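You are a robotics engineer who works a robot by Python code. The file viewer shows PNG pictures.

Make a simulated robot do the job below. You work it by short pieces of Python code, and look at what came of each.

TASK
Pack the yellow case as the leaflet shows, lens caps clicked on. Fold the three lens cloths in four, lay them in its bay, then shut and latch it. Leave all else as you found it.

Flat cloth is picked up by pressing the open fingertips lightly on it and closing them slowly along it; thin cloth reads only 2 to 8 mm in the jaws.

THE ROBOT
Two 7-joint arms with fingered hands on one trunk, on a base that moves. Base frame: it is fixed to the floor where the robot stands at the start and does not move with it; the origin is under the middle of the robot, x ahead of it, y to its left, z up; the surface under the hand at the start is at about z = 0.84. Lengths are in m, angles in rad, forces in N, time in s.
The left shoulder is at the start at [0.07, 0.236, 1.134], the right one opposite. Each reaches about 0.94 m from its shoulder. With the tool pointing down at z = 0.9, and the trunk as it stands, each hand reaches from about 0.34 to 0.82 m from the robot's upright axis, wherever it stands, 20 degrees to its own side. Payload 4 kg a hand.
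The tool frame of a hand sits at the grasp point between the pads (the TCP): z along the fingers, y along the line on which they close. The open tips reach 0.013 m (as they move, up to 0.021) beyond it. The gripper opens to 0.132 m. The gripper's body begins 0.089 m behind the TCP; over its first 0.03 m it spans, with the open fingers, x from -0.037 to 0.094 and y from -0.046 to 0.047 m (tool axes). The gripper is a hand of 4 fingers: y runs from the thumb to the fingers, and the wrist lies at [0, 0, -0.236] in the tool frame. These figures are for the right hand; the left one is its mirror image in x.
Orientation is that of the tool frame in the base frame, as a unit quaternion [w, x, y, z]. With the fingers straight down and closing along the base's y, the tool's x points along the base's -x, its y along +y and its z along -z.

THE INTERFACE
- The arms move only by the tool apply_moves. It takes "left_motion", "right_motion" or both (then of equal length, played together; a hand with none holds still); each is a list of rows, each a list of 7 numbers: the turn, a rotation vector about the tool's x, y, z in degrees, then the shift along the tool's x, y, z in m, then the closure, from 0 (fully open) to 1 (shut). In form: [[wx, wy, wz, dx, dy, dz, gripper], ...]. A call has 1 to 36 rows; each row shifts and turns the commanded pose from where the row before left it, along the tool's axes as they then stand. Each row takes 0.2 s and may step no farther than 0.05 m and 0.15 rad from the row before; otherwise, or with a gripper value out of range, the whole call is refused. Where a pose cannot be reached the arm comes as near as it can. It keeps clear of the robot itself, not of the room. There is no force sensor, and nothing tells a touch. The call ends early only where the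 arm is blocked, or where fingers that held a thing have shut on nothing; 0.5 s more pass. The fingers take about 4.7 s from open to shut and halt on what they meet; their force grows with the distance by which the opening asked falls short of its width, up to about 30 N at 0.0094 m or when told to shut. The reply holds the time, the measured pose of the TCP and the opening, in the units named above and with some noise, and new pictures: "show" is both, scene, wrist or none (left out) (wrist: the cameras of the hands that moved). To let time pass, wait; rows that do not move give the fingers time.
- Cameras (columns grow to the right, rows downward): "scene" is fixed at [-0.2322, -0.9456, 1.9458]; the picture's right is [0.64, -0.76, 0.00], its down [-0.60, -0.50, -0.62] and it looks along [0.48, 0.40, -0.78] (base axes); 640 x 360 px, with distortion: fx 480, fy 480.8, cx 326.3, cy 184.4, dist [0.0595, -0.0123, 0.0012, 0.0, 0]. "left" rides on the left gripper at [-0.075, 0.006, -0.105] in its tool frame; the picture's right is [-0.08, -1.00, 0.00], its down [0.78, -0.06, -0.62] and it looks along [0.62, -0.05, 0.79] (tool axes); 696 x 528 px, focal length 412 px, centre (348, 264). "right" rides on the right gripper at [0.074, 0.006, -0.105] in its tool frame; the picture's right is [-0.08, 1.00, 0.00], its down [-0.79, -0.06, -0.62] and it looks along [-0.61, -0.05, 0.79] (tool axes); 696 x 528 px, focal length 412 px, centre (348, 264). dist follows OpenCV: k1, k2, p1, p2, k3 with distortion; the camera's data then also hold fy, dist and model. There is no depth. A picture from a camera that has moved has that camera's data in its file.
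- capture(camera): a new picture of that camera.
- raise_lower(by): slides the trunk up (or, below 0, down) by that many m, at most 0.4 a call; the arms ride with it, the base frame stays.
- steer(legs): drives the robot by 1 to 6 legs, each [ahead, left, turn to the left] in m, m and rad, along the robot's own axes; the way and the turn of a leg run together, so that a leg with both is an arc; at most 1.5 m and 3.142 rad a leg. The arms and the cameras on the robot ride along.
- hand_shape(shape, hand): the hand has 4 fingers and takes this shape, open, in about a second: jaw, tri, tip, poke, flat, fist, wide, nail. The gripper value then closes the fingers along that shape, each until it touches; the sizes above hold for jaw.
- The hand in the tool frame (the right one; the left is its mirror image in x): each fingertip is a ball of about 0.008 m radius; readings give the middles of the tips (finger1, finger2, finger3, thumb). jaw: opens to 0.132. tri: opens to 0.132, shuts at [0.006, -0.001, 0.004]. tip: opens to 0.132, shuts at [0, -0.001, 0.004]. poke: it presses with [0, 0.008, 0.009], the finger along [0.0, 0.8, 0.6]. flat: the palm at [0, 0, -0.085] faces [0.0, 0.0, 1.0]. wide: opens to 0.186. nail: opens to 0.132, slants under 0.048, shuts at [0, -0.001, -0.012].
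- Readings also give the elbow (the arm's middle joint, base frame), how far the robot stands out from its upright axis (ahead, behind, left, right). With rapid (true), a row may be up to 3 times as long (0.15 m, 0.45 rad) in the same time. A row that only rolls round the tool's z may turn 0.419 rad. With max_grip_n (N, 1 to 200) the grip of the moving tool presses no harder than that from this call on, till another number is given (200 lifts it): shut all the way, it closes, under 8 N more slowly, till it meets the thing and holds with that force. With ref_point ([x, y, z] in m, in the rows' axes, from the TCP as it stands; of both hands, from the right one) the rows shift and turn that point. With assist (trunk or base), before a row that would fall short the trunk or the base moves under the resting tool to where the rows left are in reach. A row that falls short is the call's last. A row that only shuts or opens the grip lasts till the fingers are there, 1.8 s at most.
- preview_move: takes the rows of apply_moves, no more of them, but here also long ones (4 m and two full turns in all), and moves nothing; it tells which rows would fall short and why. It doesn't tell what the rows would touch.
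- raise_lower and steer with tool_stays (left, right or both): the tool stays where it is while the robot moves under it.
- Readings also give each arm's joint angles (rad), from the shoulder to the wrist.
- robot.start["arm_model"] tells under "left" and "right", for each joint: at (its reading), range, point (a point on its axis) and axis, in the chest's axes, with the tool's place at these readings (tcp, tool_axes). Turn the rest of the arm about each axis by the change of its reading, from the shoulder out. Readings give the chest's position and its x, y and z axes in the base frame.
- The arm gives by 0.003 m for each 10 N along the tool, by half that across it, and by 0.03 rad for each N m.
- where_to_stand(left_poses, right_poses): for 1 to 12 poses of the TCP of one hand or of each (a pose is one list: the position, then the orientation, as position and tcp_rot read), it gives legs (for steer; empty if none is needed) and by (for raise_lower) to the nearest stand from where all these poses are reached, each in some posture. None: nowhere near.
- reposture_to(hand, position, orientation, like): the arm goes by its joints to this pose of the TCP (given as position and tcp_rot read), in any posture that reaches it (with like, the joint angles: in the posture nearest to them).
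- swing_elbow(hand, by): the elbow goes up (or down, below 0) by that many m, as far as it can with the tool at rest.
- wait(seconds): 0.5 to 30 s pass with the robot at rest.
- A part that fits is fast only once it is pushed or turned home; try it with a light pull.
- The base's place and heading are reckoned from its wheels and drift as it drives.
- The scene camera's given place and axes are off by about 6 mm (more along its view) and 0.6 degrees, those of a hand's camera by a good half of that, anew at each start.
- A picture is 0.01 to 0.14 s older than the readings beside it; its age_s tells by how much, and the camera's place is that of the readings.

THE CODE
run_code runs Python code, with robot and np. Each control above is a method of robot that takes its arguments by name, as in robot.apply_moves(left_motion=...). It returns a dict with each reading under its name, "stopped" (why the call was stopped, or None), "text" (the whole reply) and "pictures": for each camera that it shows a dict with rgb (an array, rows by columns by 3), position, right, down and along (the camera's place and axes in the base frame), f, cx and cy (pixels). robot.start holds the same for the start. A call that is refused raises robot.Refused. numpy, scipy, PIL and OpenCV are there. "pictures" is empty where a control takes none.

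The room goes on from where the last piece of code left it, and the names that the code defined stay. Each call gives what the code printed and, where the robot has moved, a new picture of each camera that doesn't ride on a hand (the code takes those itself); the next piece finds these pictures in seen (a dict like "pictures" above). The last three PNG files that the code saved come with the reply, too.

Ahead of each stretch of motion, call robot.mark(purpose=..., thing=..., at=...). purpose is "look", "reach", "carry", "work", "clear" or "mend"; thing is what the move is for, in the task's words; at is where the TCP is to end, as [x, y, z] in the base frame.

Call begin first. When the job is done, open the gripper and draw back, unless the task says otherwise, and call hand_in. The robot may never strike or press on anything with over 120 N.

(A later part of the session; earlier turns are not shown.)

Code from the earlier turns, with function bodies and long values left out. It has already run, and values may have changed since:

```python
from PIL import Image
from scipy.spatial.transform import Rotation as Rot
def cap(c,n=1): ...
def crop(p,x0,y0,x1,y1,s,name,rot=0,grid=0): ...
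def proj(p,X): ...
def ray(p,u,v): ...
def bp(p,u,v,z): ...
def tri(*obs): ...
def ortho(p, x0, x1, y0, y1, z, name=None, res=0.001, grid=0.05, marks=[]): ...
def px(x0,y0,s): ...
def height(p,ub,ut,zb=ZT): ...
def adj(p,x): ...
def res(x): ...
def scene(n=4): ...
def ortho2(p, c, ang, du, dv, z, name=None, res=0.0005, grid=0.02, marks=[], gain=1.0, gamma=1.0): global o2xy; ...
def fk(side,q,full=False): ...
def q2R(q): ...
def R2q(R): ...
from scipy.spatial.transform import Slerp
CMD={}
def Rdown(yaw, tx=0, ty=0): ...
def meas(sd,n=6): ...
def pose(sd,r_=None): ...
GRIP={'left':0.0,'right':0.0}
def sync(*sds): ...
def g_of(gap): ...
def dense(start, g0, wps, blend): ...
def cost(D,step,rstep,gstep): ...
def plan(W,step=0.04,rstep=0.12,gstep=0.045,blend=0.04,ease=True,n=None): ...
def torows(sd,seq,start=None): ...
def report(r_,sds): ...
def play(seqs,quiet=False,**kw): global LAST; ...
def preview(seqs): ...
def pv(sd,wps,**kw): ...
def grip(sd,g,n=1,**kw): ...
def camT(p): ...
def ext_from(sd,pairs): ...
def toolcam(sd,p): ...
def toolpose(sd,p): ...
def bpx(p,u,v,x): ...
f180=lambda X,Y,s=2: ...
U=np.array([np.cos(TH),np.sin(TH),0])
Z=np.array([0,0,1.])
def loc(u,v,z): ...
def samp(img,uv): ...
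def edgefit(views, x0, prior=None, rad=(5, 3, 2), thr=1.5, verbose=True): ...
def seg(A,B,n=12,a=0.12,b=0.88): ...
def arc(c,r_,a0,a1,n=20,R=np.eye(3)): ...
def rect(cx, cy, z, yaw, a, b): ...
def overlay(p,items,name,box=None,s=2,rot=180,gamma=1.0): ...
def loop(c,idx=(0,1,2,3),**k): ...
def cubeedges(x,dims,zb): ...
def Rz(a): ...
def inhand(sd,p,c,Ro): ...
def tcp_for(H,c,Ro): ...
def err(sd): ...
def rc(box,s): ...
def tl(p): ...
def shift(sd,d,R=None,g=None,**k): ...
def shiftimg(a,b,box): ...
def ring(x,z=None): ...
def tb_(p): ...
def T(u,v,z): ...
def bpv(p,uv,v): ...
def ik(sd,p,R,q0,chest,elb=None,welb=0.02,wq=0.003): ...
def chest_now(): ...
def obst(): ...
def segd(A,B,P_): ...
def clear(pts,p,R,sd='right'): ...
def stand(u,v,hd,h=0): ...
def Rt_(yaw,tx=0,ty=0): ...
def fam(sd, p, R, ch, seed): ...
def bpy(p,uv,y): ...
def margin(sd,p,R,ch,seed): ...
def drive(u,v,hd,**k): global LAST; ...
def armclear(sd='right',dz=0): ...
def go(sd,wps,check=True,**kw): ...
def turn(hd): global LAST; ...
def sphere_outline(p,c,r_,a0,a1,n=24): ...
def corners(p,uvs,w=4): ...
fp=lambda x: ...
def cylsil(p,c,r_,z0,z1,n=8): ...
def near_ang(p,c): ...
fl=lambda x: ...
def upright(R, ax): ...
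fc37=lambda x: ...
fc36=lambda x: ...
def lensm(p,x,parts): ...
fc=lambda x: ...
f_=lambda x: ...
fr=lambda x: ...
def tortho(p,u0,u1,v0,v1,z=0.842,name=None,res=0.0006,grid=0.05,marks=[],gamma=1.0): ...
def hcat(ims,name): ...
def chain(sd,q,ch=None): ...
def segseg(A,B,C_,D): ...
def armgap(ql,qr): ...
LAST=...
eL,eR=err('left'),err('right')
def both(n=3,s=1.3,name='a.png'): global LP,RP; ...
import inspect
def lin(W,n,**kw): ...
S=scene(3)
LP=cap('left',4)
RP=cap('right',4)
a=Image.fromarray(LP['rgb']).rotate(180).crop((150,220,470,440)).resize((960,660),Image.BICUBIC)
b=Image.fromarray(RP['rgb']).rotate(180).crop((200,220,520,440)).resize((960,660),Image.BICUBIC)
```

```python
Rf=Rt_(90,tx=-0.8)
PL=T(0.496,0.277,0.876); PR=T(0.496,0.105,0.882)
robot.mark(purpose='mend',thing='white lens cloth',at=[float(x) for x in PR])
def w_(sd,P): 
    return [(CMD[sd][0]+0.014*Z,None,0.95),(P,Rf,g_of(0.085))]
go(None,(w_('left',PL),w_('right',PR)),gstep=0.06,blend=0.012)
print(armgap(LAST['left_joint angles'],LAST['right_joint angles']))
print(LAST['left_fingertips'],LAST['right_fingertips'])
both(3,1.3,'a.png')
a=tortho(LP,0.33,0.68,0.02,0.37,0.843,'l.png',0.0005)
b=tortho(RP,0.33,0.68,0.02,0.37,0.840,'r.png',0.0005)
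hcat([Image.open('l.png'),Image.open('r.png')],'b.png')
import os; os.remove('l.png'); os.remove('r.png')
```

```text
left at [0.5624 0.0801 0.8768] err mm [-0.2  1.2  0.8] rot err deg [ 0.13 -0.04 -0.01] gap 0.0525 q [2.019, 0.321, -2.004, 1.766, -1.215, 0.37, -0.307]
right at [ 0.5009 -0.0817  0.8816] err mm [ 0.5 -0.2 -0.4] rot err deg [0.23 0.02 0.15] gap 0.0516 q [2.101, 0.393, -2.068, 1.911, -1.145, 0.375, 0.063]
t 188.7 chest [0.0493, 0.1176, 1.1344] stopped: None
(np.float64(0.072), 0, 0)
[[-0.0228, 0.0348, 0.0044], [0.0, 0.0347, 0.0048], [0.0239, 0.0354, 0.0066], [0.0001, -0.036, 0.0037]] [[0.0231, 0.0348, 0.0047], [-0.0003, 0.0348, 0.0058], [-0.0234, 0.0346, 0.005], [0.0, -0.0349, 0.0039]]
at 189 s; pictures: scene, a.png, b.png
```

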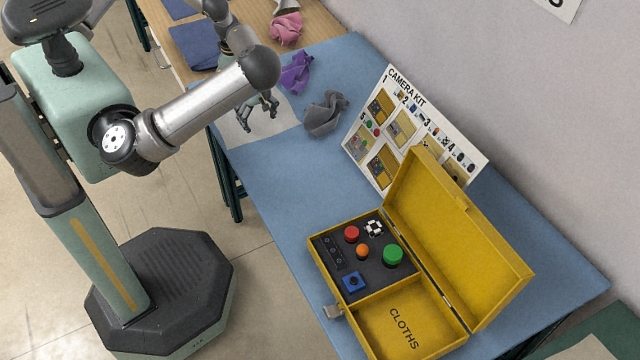

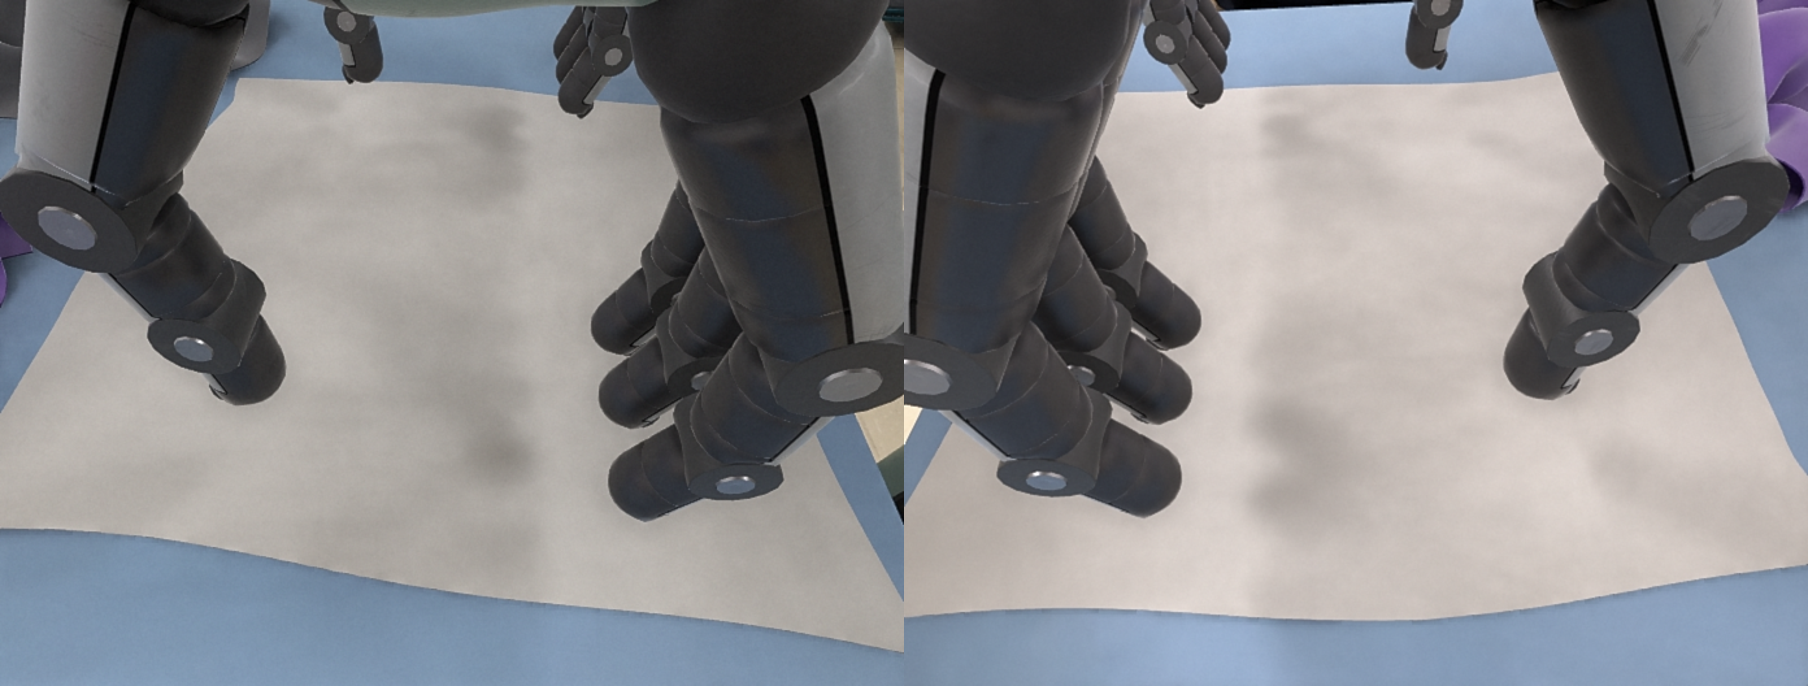

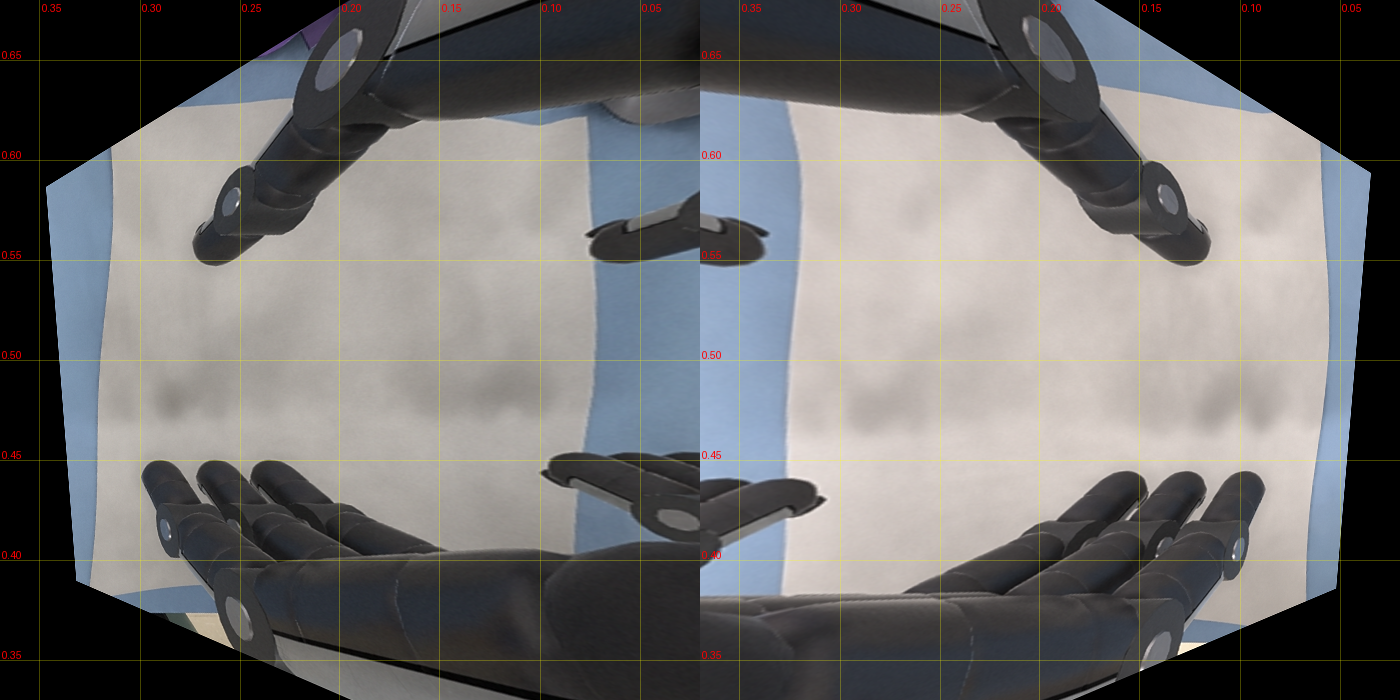

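```python
PL=T(0.504,0.277,0.8495); PR=T(0.496,0.103,0.8555)
robot.mark(purpose='reach',thing='white lens cloth',at=[float(x) for x in PR])
go(None,([(PL,Rf,None)],[(PR,Rf,None)]),step=0.01)
print(LAST['left_fingertips'],LAST['right_fingertips'])
def zoomtips(name='a.png',n=3):
    global LP,RP
    LP=cap('left',n);RP=cap('right',n)
    a=Image.fromarray(LP['rgb']).rotate(180).crop((100,180,580,500)).resize((960,640),Image.BICUBIC)
    b=Image.fromarray(RP['rgb']).rotate(180).crop((116,180,596,500)).resize((960,640),Image.BICUBIC)
    hcat([a,b],name)
zoomtips()
```

```text
left at [0.5693 0.0773 0.8505] err mm [-0.8  1.3  1. ] rot err deg [ 0.23  0.02 -0.01] gap 0.0835 q [1.969, 0.304, -2.028, 1.73, -1.189, 0.33, -0.325]
right at [ 0.5    -0.0836  0.8563] err mm [ 0.3 -0.3  0.8] rot err deg [ 0.39 -0.01  0.24] gap 0.0844 q [2.053, 0.391, -2.087, 1.915, -1.122, 0.316, 0.065]
t 190.5 chest [0.0488, 0.1178, 1.1345] stopped: None
[[-0.0233, 0.0504, 0.0055], [0.0002, 0.05, 0.0064], [0.023, 0.0498, 0.0057], [0.0001, -0.0514, 0.0033]] [[0.0227, 0.0501, 0.0045], [-0.0001, 0.049, 0.0046], [-0.0222, 0.0495, 0.0055], [0.0002, -0.0519, 0.0033]]
at 191 s; pictures: scene, a.png
```

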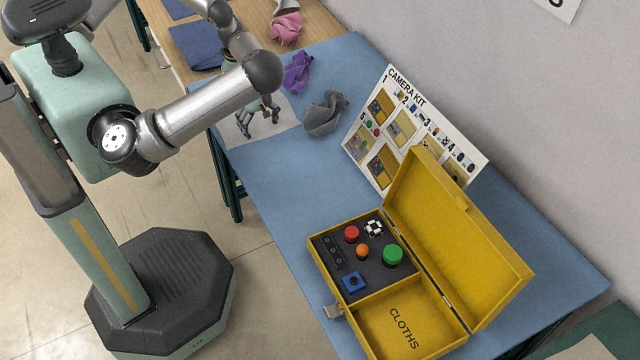

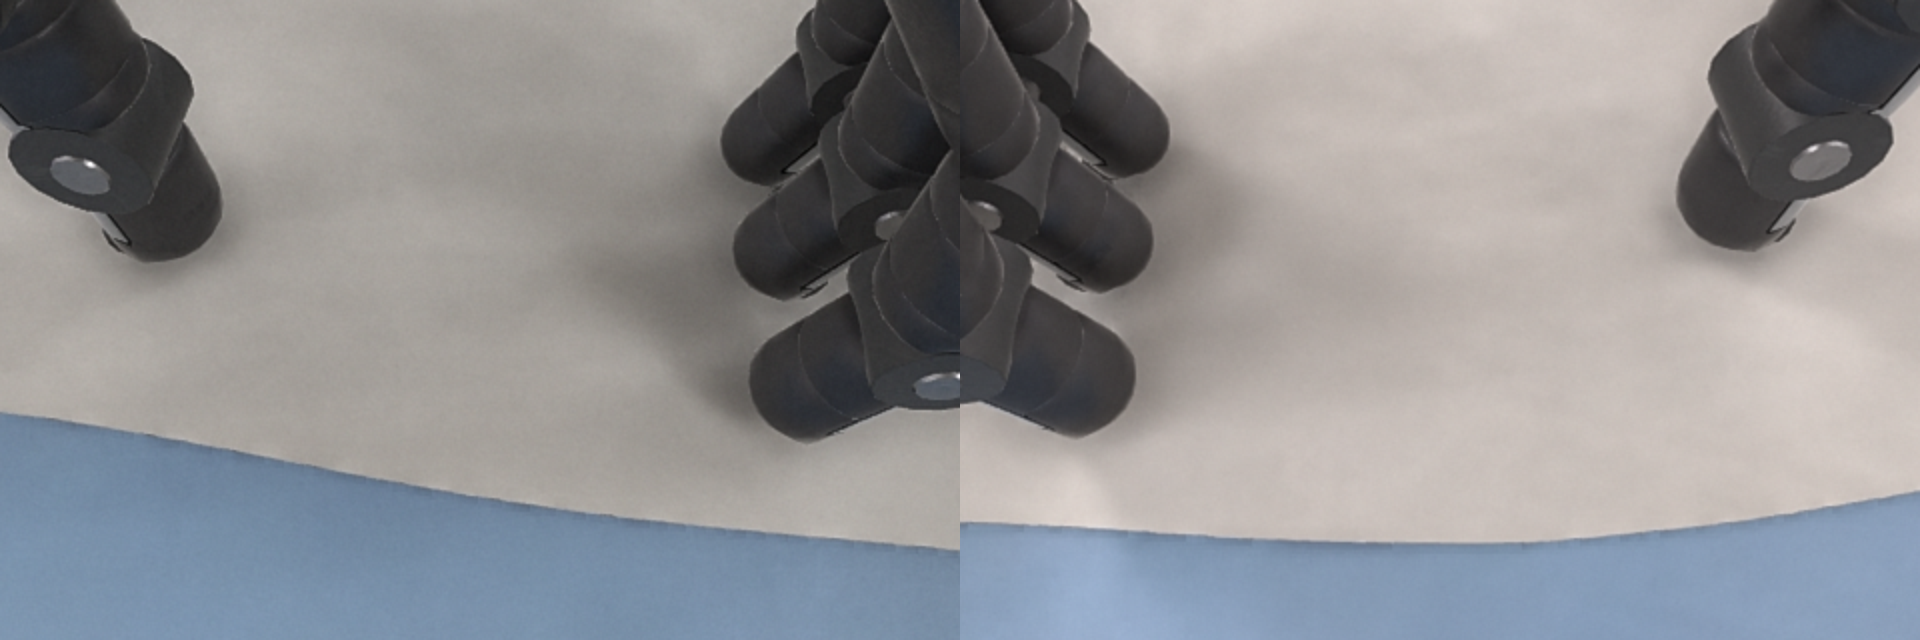

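```python
lin({'left':(PL-0.003*Z,None,None),'right':(PR-0.0015*Z,None,None)},1)
print(LAST['left_fingertips'],LAST['right_fingertips'])
robot.mark(purpose='work',thing='white lens cloth',at=[float(x) for x in CMD['right'][0]])
lin({sd:(None,None,g_of(0.045)) for sd in ['left','right']},12)
print(LAST['left_fingertips'],LAST['right_fingertips'])
both(2,1.3,'a.png')
```

```text
left at [0.5695 0.0769 0.85  ] err mm [-0.6  0.9  3.5] rot err deg [-0.12 -0.07 -0.01] gap 0.085 q [1.965, 0.3, -2.03, 1.719, -1.189, 0.335, -0.33]
right at [ 0.4999 -0.0835  0.8562] err mm [ 0.2 -0.2  2.2] rot err deg [ 0.45 -0.1   0.15] gap 0.0841 q [2.053, 0.391, -2.087, 1.913, -1.122, 0.316, 0.065]
t 191.2 chest [0.0483, 0.1177, 1.1346] stopped: None
[[-0.023, 0.0512, 0.0049], [0.0001, 0.0497, 0.0046], [0.0237, 0.0504, 0.0044], [-0.0003, -0.0518, 0.0032]] [[0.0227, 0.0501, 0.0045], [-0.0001, 0.049, 0.0046], [-0.0222, 0.0495, 0.0055], [0.0002, -0.0519, 0.0033]]
left at [0.5697 0.0765 0.8506] err mm [-0.4  0.5  4.1] rot err deg [ 0.29 -0.07 -0.01] gap 0.0476 q [1.967, 0.302, -2.028, 1.724, -1.187, 0.328, -0.326]
right at [ 0.5001 -0.0832  0.8569] err mm [0.4 0.1 2.9] rot err deg [ 0.29 -0.07  0.15] gap 0.0458 q [2.053, 0.391, -2.087, 1.908, -1.122, 0.321, 0.059]
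t 198.2 chest [0.048, 0.1177, 1.1344] stopped: None
[[-0.0227, 0.0307, 0.0046], [0.0002, 0.0303, 0.0048], [0.0223, 0.0312, 0.0057], [-0.0001, -0.034, 0.0028]] [[0.0223, 0.0321, 0.0051], [0.0, 0.0312, 0.0043], [-0.0227, 0.0311, 0.0051], [0.0002, -0.032, 0.0025]]
at 199 s; pictures: scene, a.png
```

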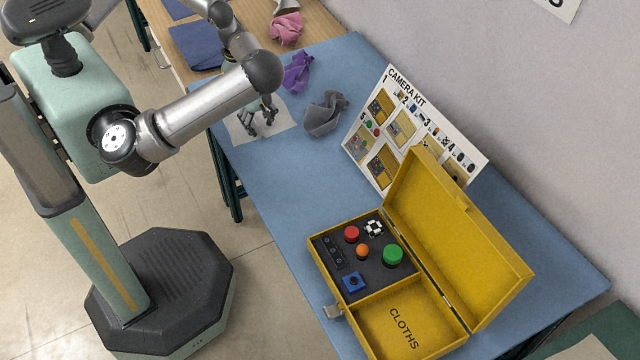

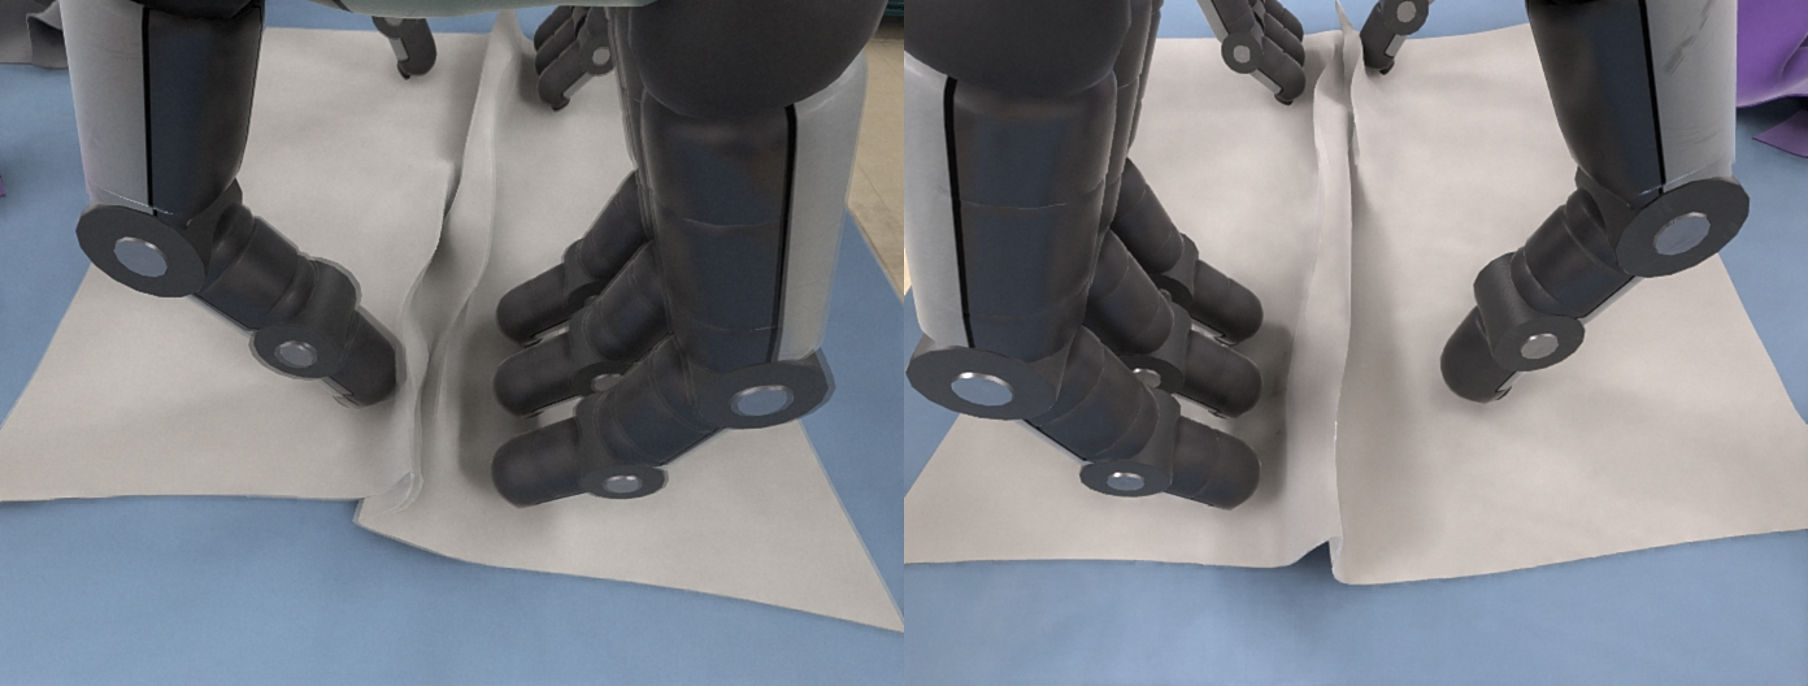

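```python
lin({sd:(CMD[sd][0]+0.0012*Z,None,1.0) for sd in ['left','right']},11)
print(LAST['left_fingertips'],LAST['right_fingertips'])
both(2,1.3,'a.png')
```

```text
left at [0.5696 0.0762 0.8501] err mm [-0.5  0.2  2.4] rot err deg [0.16 0.12 0.08] gap 0.0052 q [1.967, 0.302, -2.028, 1.726, -1.187, 0.33, -0.326]
right at [ 0.5005 -0.0832  0.8563] err mm [0.8 0.1 1.1] rot err deg [ 0.04 -0.11  0.15] gap 0.0055 q [2.051, 0.391, -2.087, 1.909, -1.122, 0.321, 0.058]
t 202.9 chest [0.0488, 0.1175, 1.1344] stopped: None
[[-0.0233, -0.0015, -0.0005], [0.0002, 0.013, 0.0047], [0.0226, 0.0028, 0.0022], [-0.0009, -0.0024, -0.0009]] [[0.0229, -0.001, -0.001], [-0.0001, 0.0135, 0.0047], [-0.0234, 0.0032, 0.002], [0.0001, -0.0029, -0.0013]]
at 203 s; pictures: scene, a.png
```

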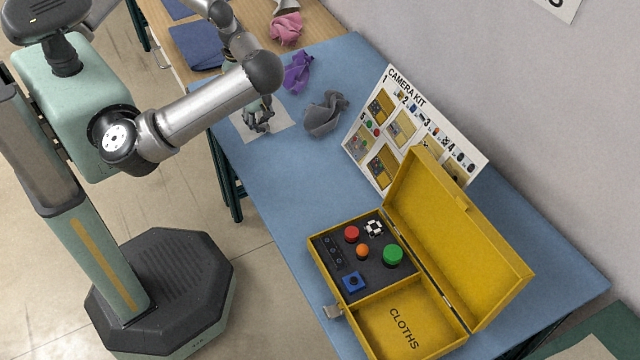

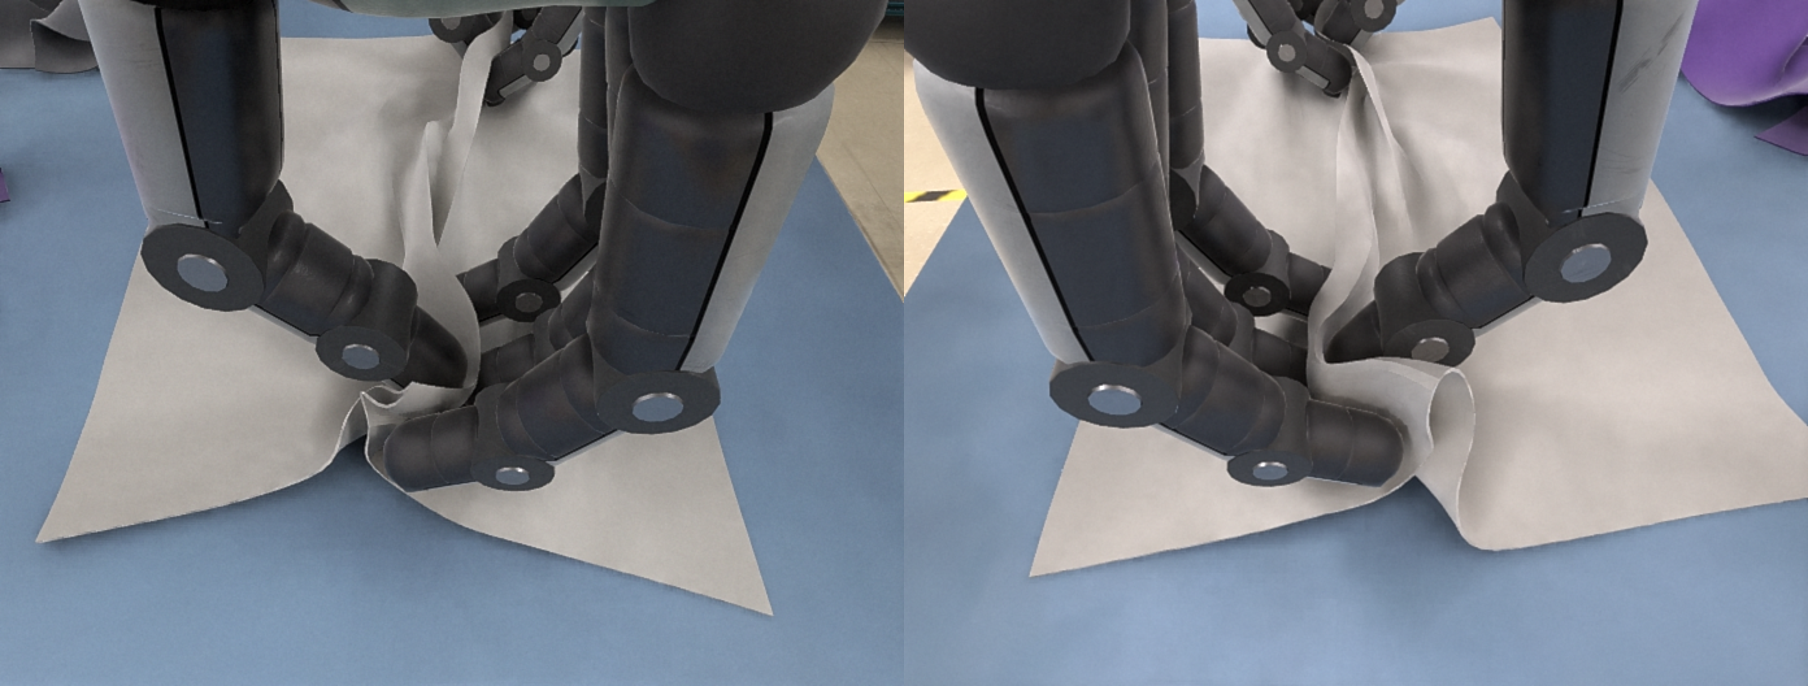

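```python
Rl=Rt_(90,tx=8)
PL=T(0.555,0.277,0.957); PR=T(0.552,0.103,0.963)
robot.mark(purpose='work',thing='white lens cloth',at=[float(x) for x in PR])
go(None,([(CMD['left'][0]+0.05*Z+0.005*U,None,None),(PL,Rl,None)],[(CMD['right'][0]+0.05*Z+0.005*U,None,None),(PR,Rl,None)]),step=0.015)
print(LAST['left_fingertips'],LAST['right_fingertips'])
both(2,1.3,'a.png')
S=scene(3); crop(S,190,50,340,170,7,'s.png')
```

```text
left at [0.6166 0.0572 0.9574] err mm [-1.  -0.4  0.4] rot err deg [ 0.08 -0.    0.37] gap 0.0 q [2.143, 0.293, -1.976, 1.648, -1.243, 0.393, -0.391]
right at [ 0.5521 -0.102   0.9628] err mm [ 0.2  1.6 -0.2] rot err deg [-0.05  0.16 -0.06] gap 0.0003 q [2.243, 0.375, -2.049, 1.81, -1.22, 0.412, -0.037]
t 205.4 chest [0.0495, 0.1174, 1.134] stopped: None
[[-0.0232, -0.0059, -0.0024], [0.0004, 0.014, 0.0057], [0.0223, 0.0004, 0.002], [-0.0004, 0.0013, -0.001]] [[0.0229, -0.0055, -0.0007], [-0.0007, 0.0149, 0.0067], [-0.0228, 0.0013, 0.0022], [0.0004, 0.0027, -0.0016]]
at 206 s; pictures: scene, a.png, s.png
```

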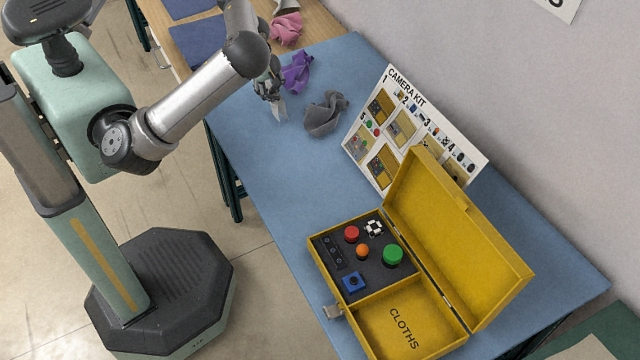

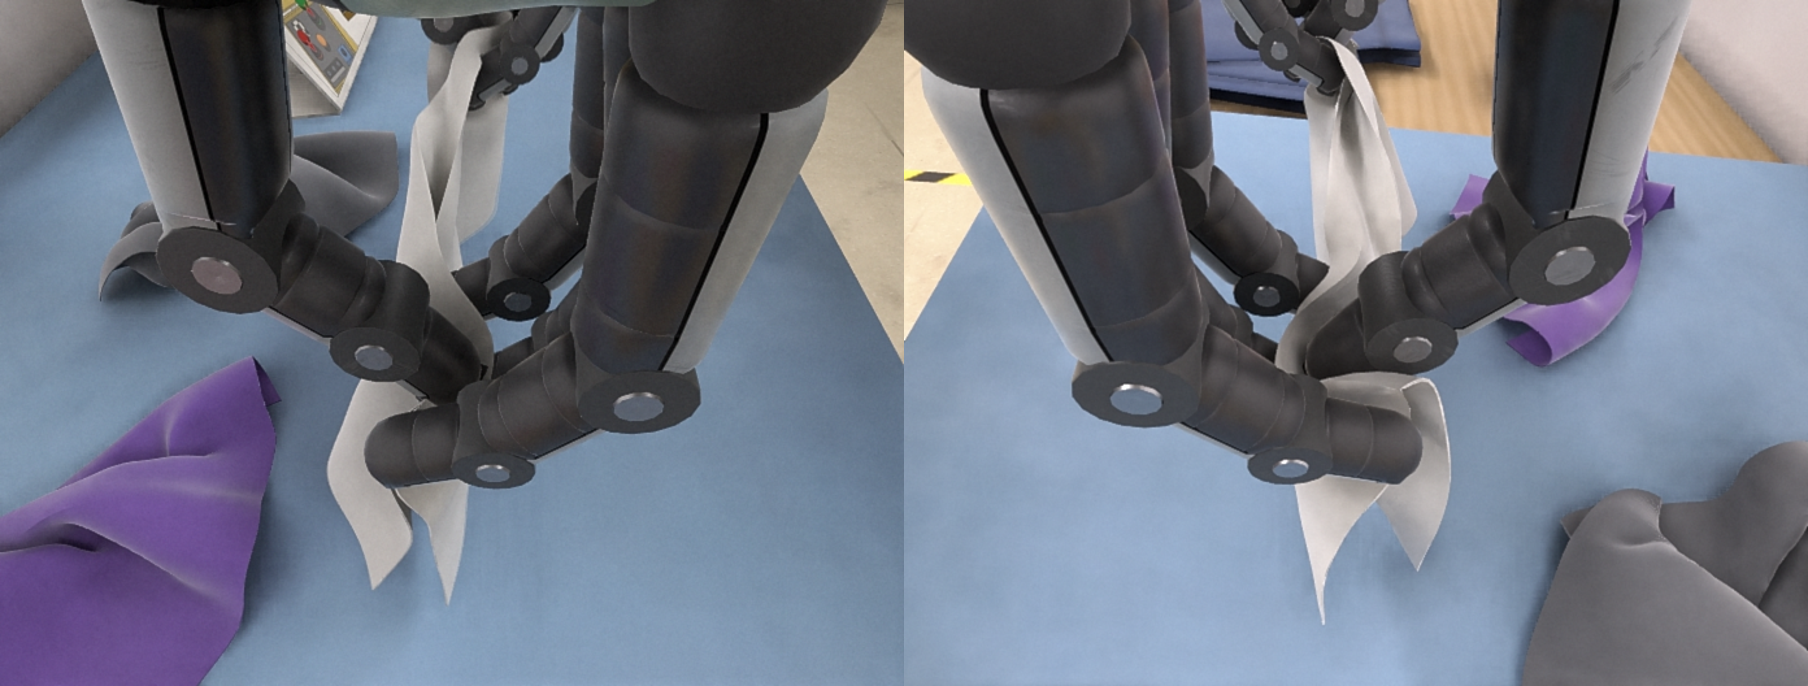

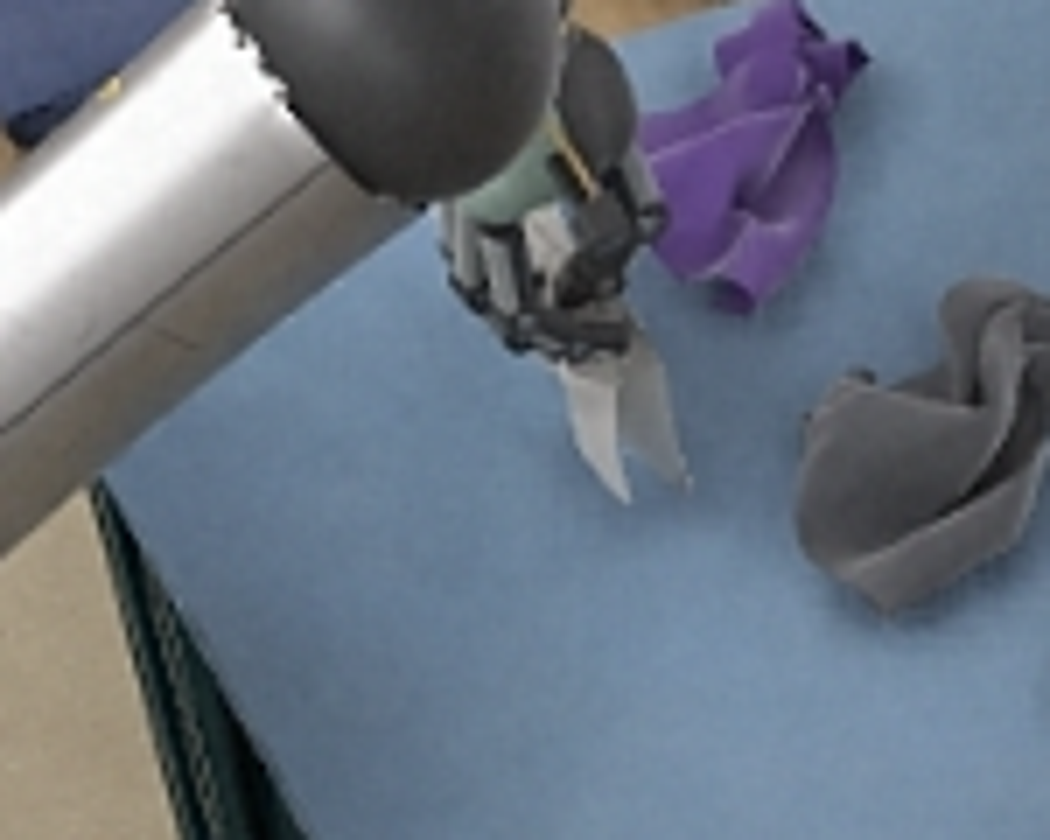

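```python
def hp(X,Y,s=1.3):
    W=int(696*s)
    if X>=W: return (RP,)+tuple(f180(X-W,Y,s))
    return (LP,)+tuple(f180(X,Y,s))
def sp(X,Y,x0=190,y0=50,s=7): return (S,x0+X/s-0.5,y0+Y/s-0.5)
for a,b in [((1323,625),(628,505)),((1418,570),(690,490))]:
    r_=tri(hp(*a),sp(*b)); print(r_, tb_(r_[0] if isinstance(r_,tuple) else r_))
```

```text
(array([ 0.5338, -0.1411,  0.8884]), [0.0004085270656161097, 0.00040852706561581747]) [0.5488 0.0615 0.8884]
(array([ 0.5786, -0.1355,  0.8614]), [0.0012227384016901823, 0.001222738401690487]) [0.5884 0.0829 0.8614]
at 206 s; pictures: none, as the robot has not moved
```

```python
ZT={'left':0.837,'right':0.8435}
Rl=Rt_(90,tx=16)
def w_(sd,v,du):
    z=ZT[sd]
    return [(T(0.535+du,v,z+0.088),None,None),(T(0.468+du,v,z+0.032),Rl,None),(T(0.438+du,v,z+0.023),Rl,None)]
robot.mark(purpose='work',thing='white lens cloth',at=[float(x) for x in T(0.438,0.103,0.8665)])
go(None,(w_('left',0.277,0.003),w_('right',0.103,0)),step=0.015)
both(2,1.3,'a.png')
S=scene(3); crop(S,190,60,340,180,7,'s.png')
```

```text
left at [0.5107 0.0982 0.8613] err mm [-0.6 -0.6  1.3] rot err deg [-0.22  0.38  0.15] gap 0.0 q [2.042, 0.435, -1.986, 2.231, -1.154, -0.066, 0.024]
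right at [ 0.4468 -0.0606  0.8662] err mm [ 1.2  1.8 -0.3] rot err deg [-0.12 -0.02 -0.21] gap 0.0 q [2.145, 0.332, -2.04, 2.306, -1.15, -0.016, 0.476]
t 209.3 chest [0.049, 0.1178, 1.1343] stopped: None
at 209 s; pictures: scene, a.png, s.png
```

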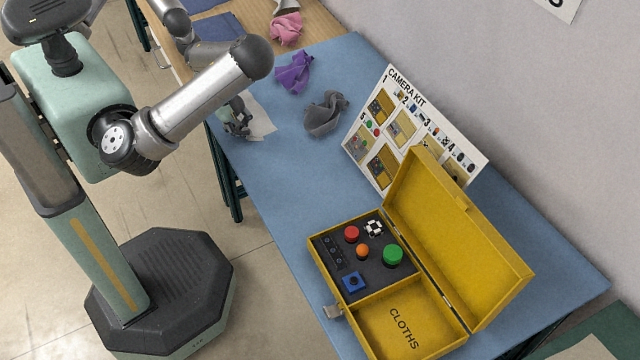

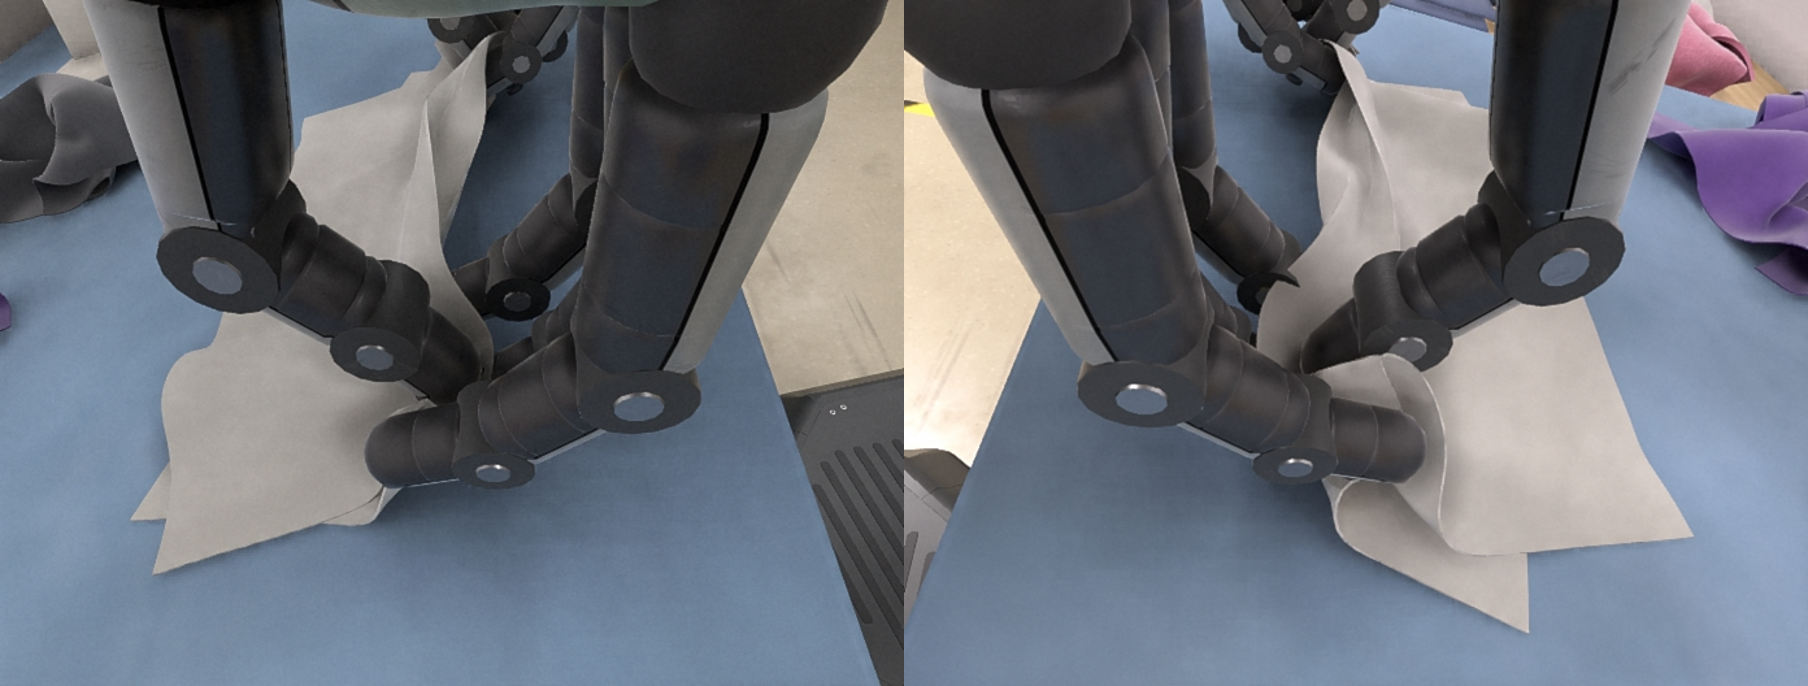

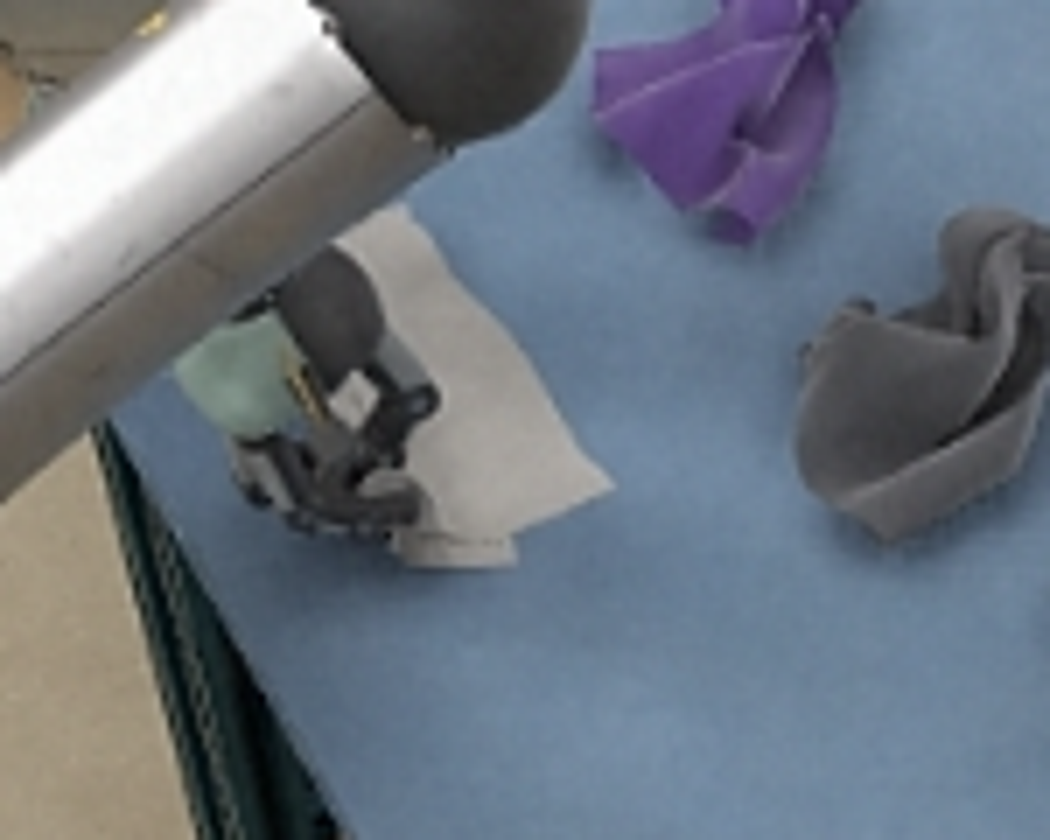

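```python
Rl=Rt_(90,tx=5)
robot.mark(purpose='clear',thing='white lens cloth',at=[float(x) for x in T(0.412,0.103,0.8665)])
lin({sd:(CMD[sd][0]-0.026*U,Rl,g_of(0.045)) for sd in ['left','right']},9)
both(2,1.3,'a.png')
S=scene(3); crop(S,190,60,340,180,7,'s.png')
```

```text
left at [0.4862 0.1093 0.8608] err mm [-0.9  1.1  0.8] rot err deg [0.31 0.16 0.01] gap 0.0444 q [2.046, 0.436, -1.977, 2.176, -1.164, 0.148, -0.021]
right at [ 0.4217 -0.0535  0.8656] err mm [ 0.3 -0.5 -0.9] rot err deg [0.28 0.01 0.18] gap 0.0429 q [2.122, 0.391, -2.011, 2.265, -1.124, 0.171, 0.401]
t 212.1 chest [0.0488, 0.1176, 1.1338] stopped: None
at 212 s; pictures: scene, a.png, s.png
```

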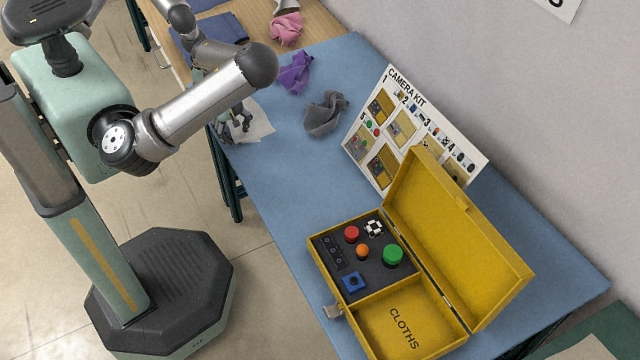

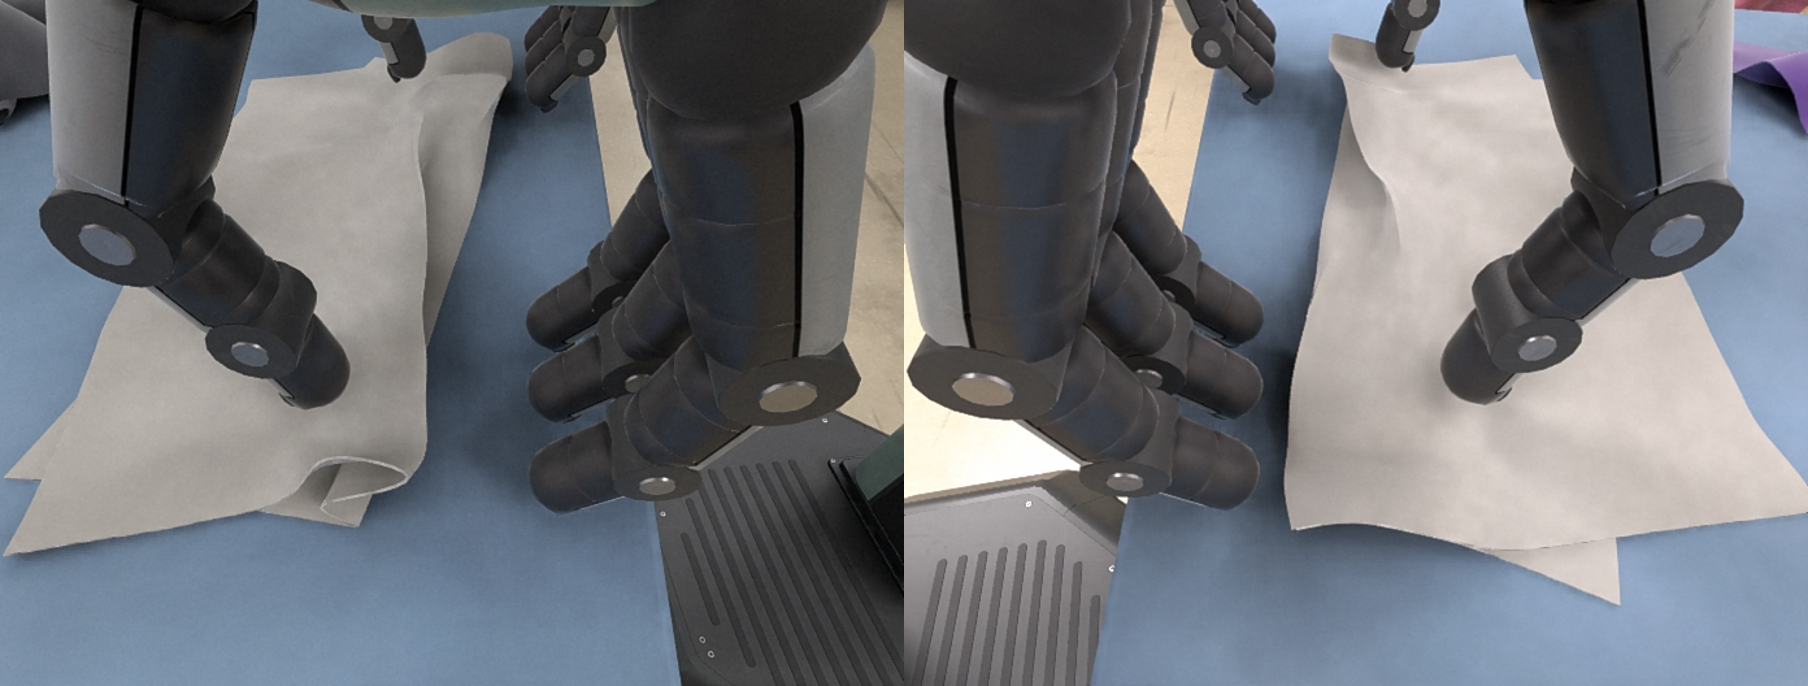

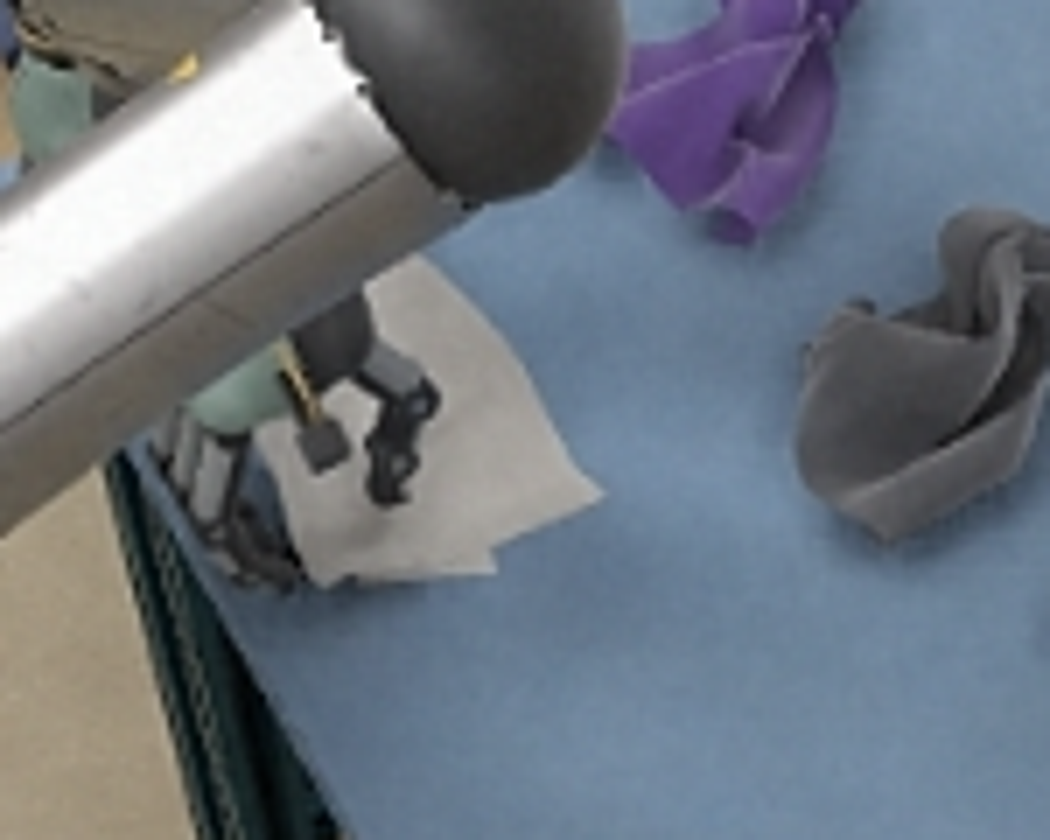

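```python
def two(u0,u1,v0,v1,dz=0.003,res=0.0005,name='b.png'):
    tortho(LP,u0,u1,v0,v1,ZT['left']+dz,'/tmp/l.png',res)
    tortho(RP,u0,u1,v0,v1,ZT['right']-0.003+dz,'/tmp/r.png',res)
    hcat([Image.open('/tmp/l.png'),Image.open('/tmp/r.png')],name)
two(0.35,0.62,0.0,0.38,res=0.0004)
tortho(S,0.35,0.62,0.0,0.38,0.843,'s.png',0.0005)
```

```text
at 212 s; pictures: r.png, b.png, s.png
```

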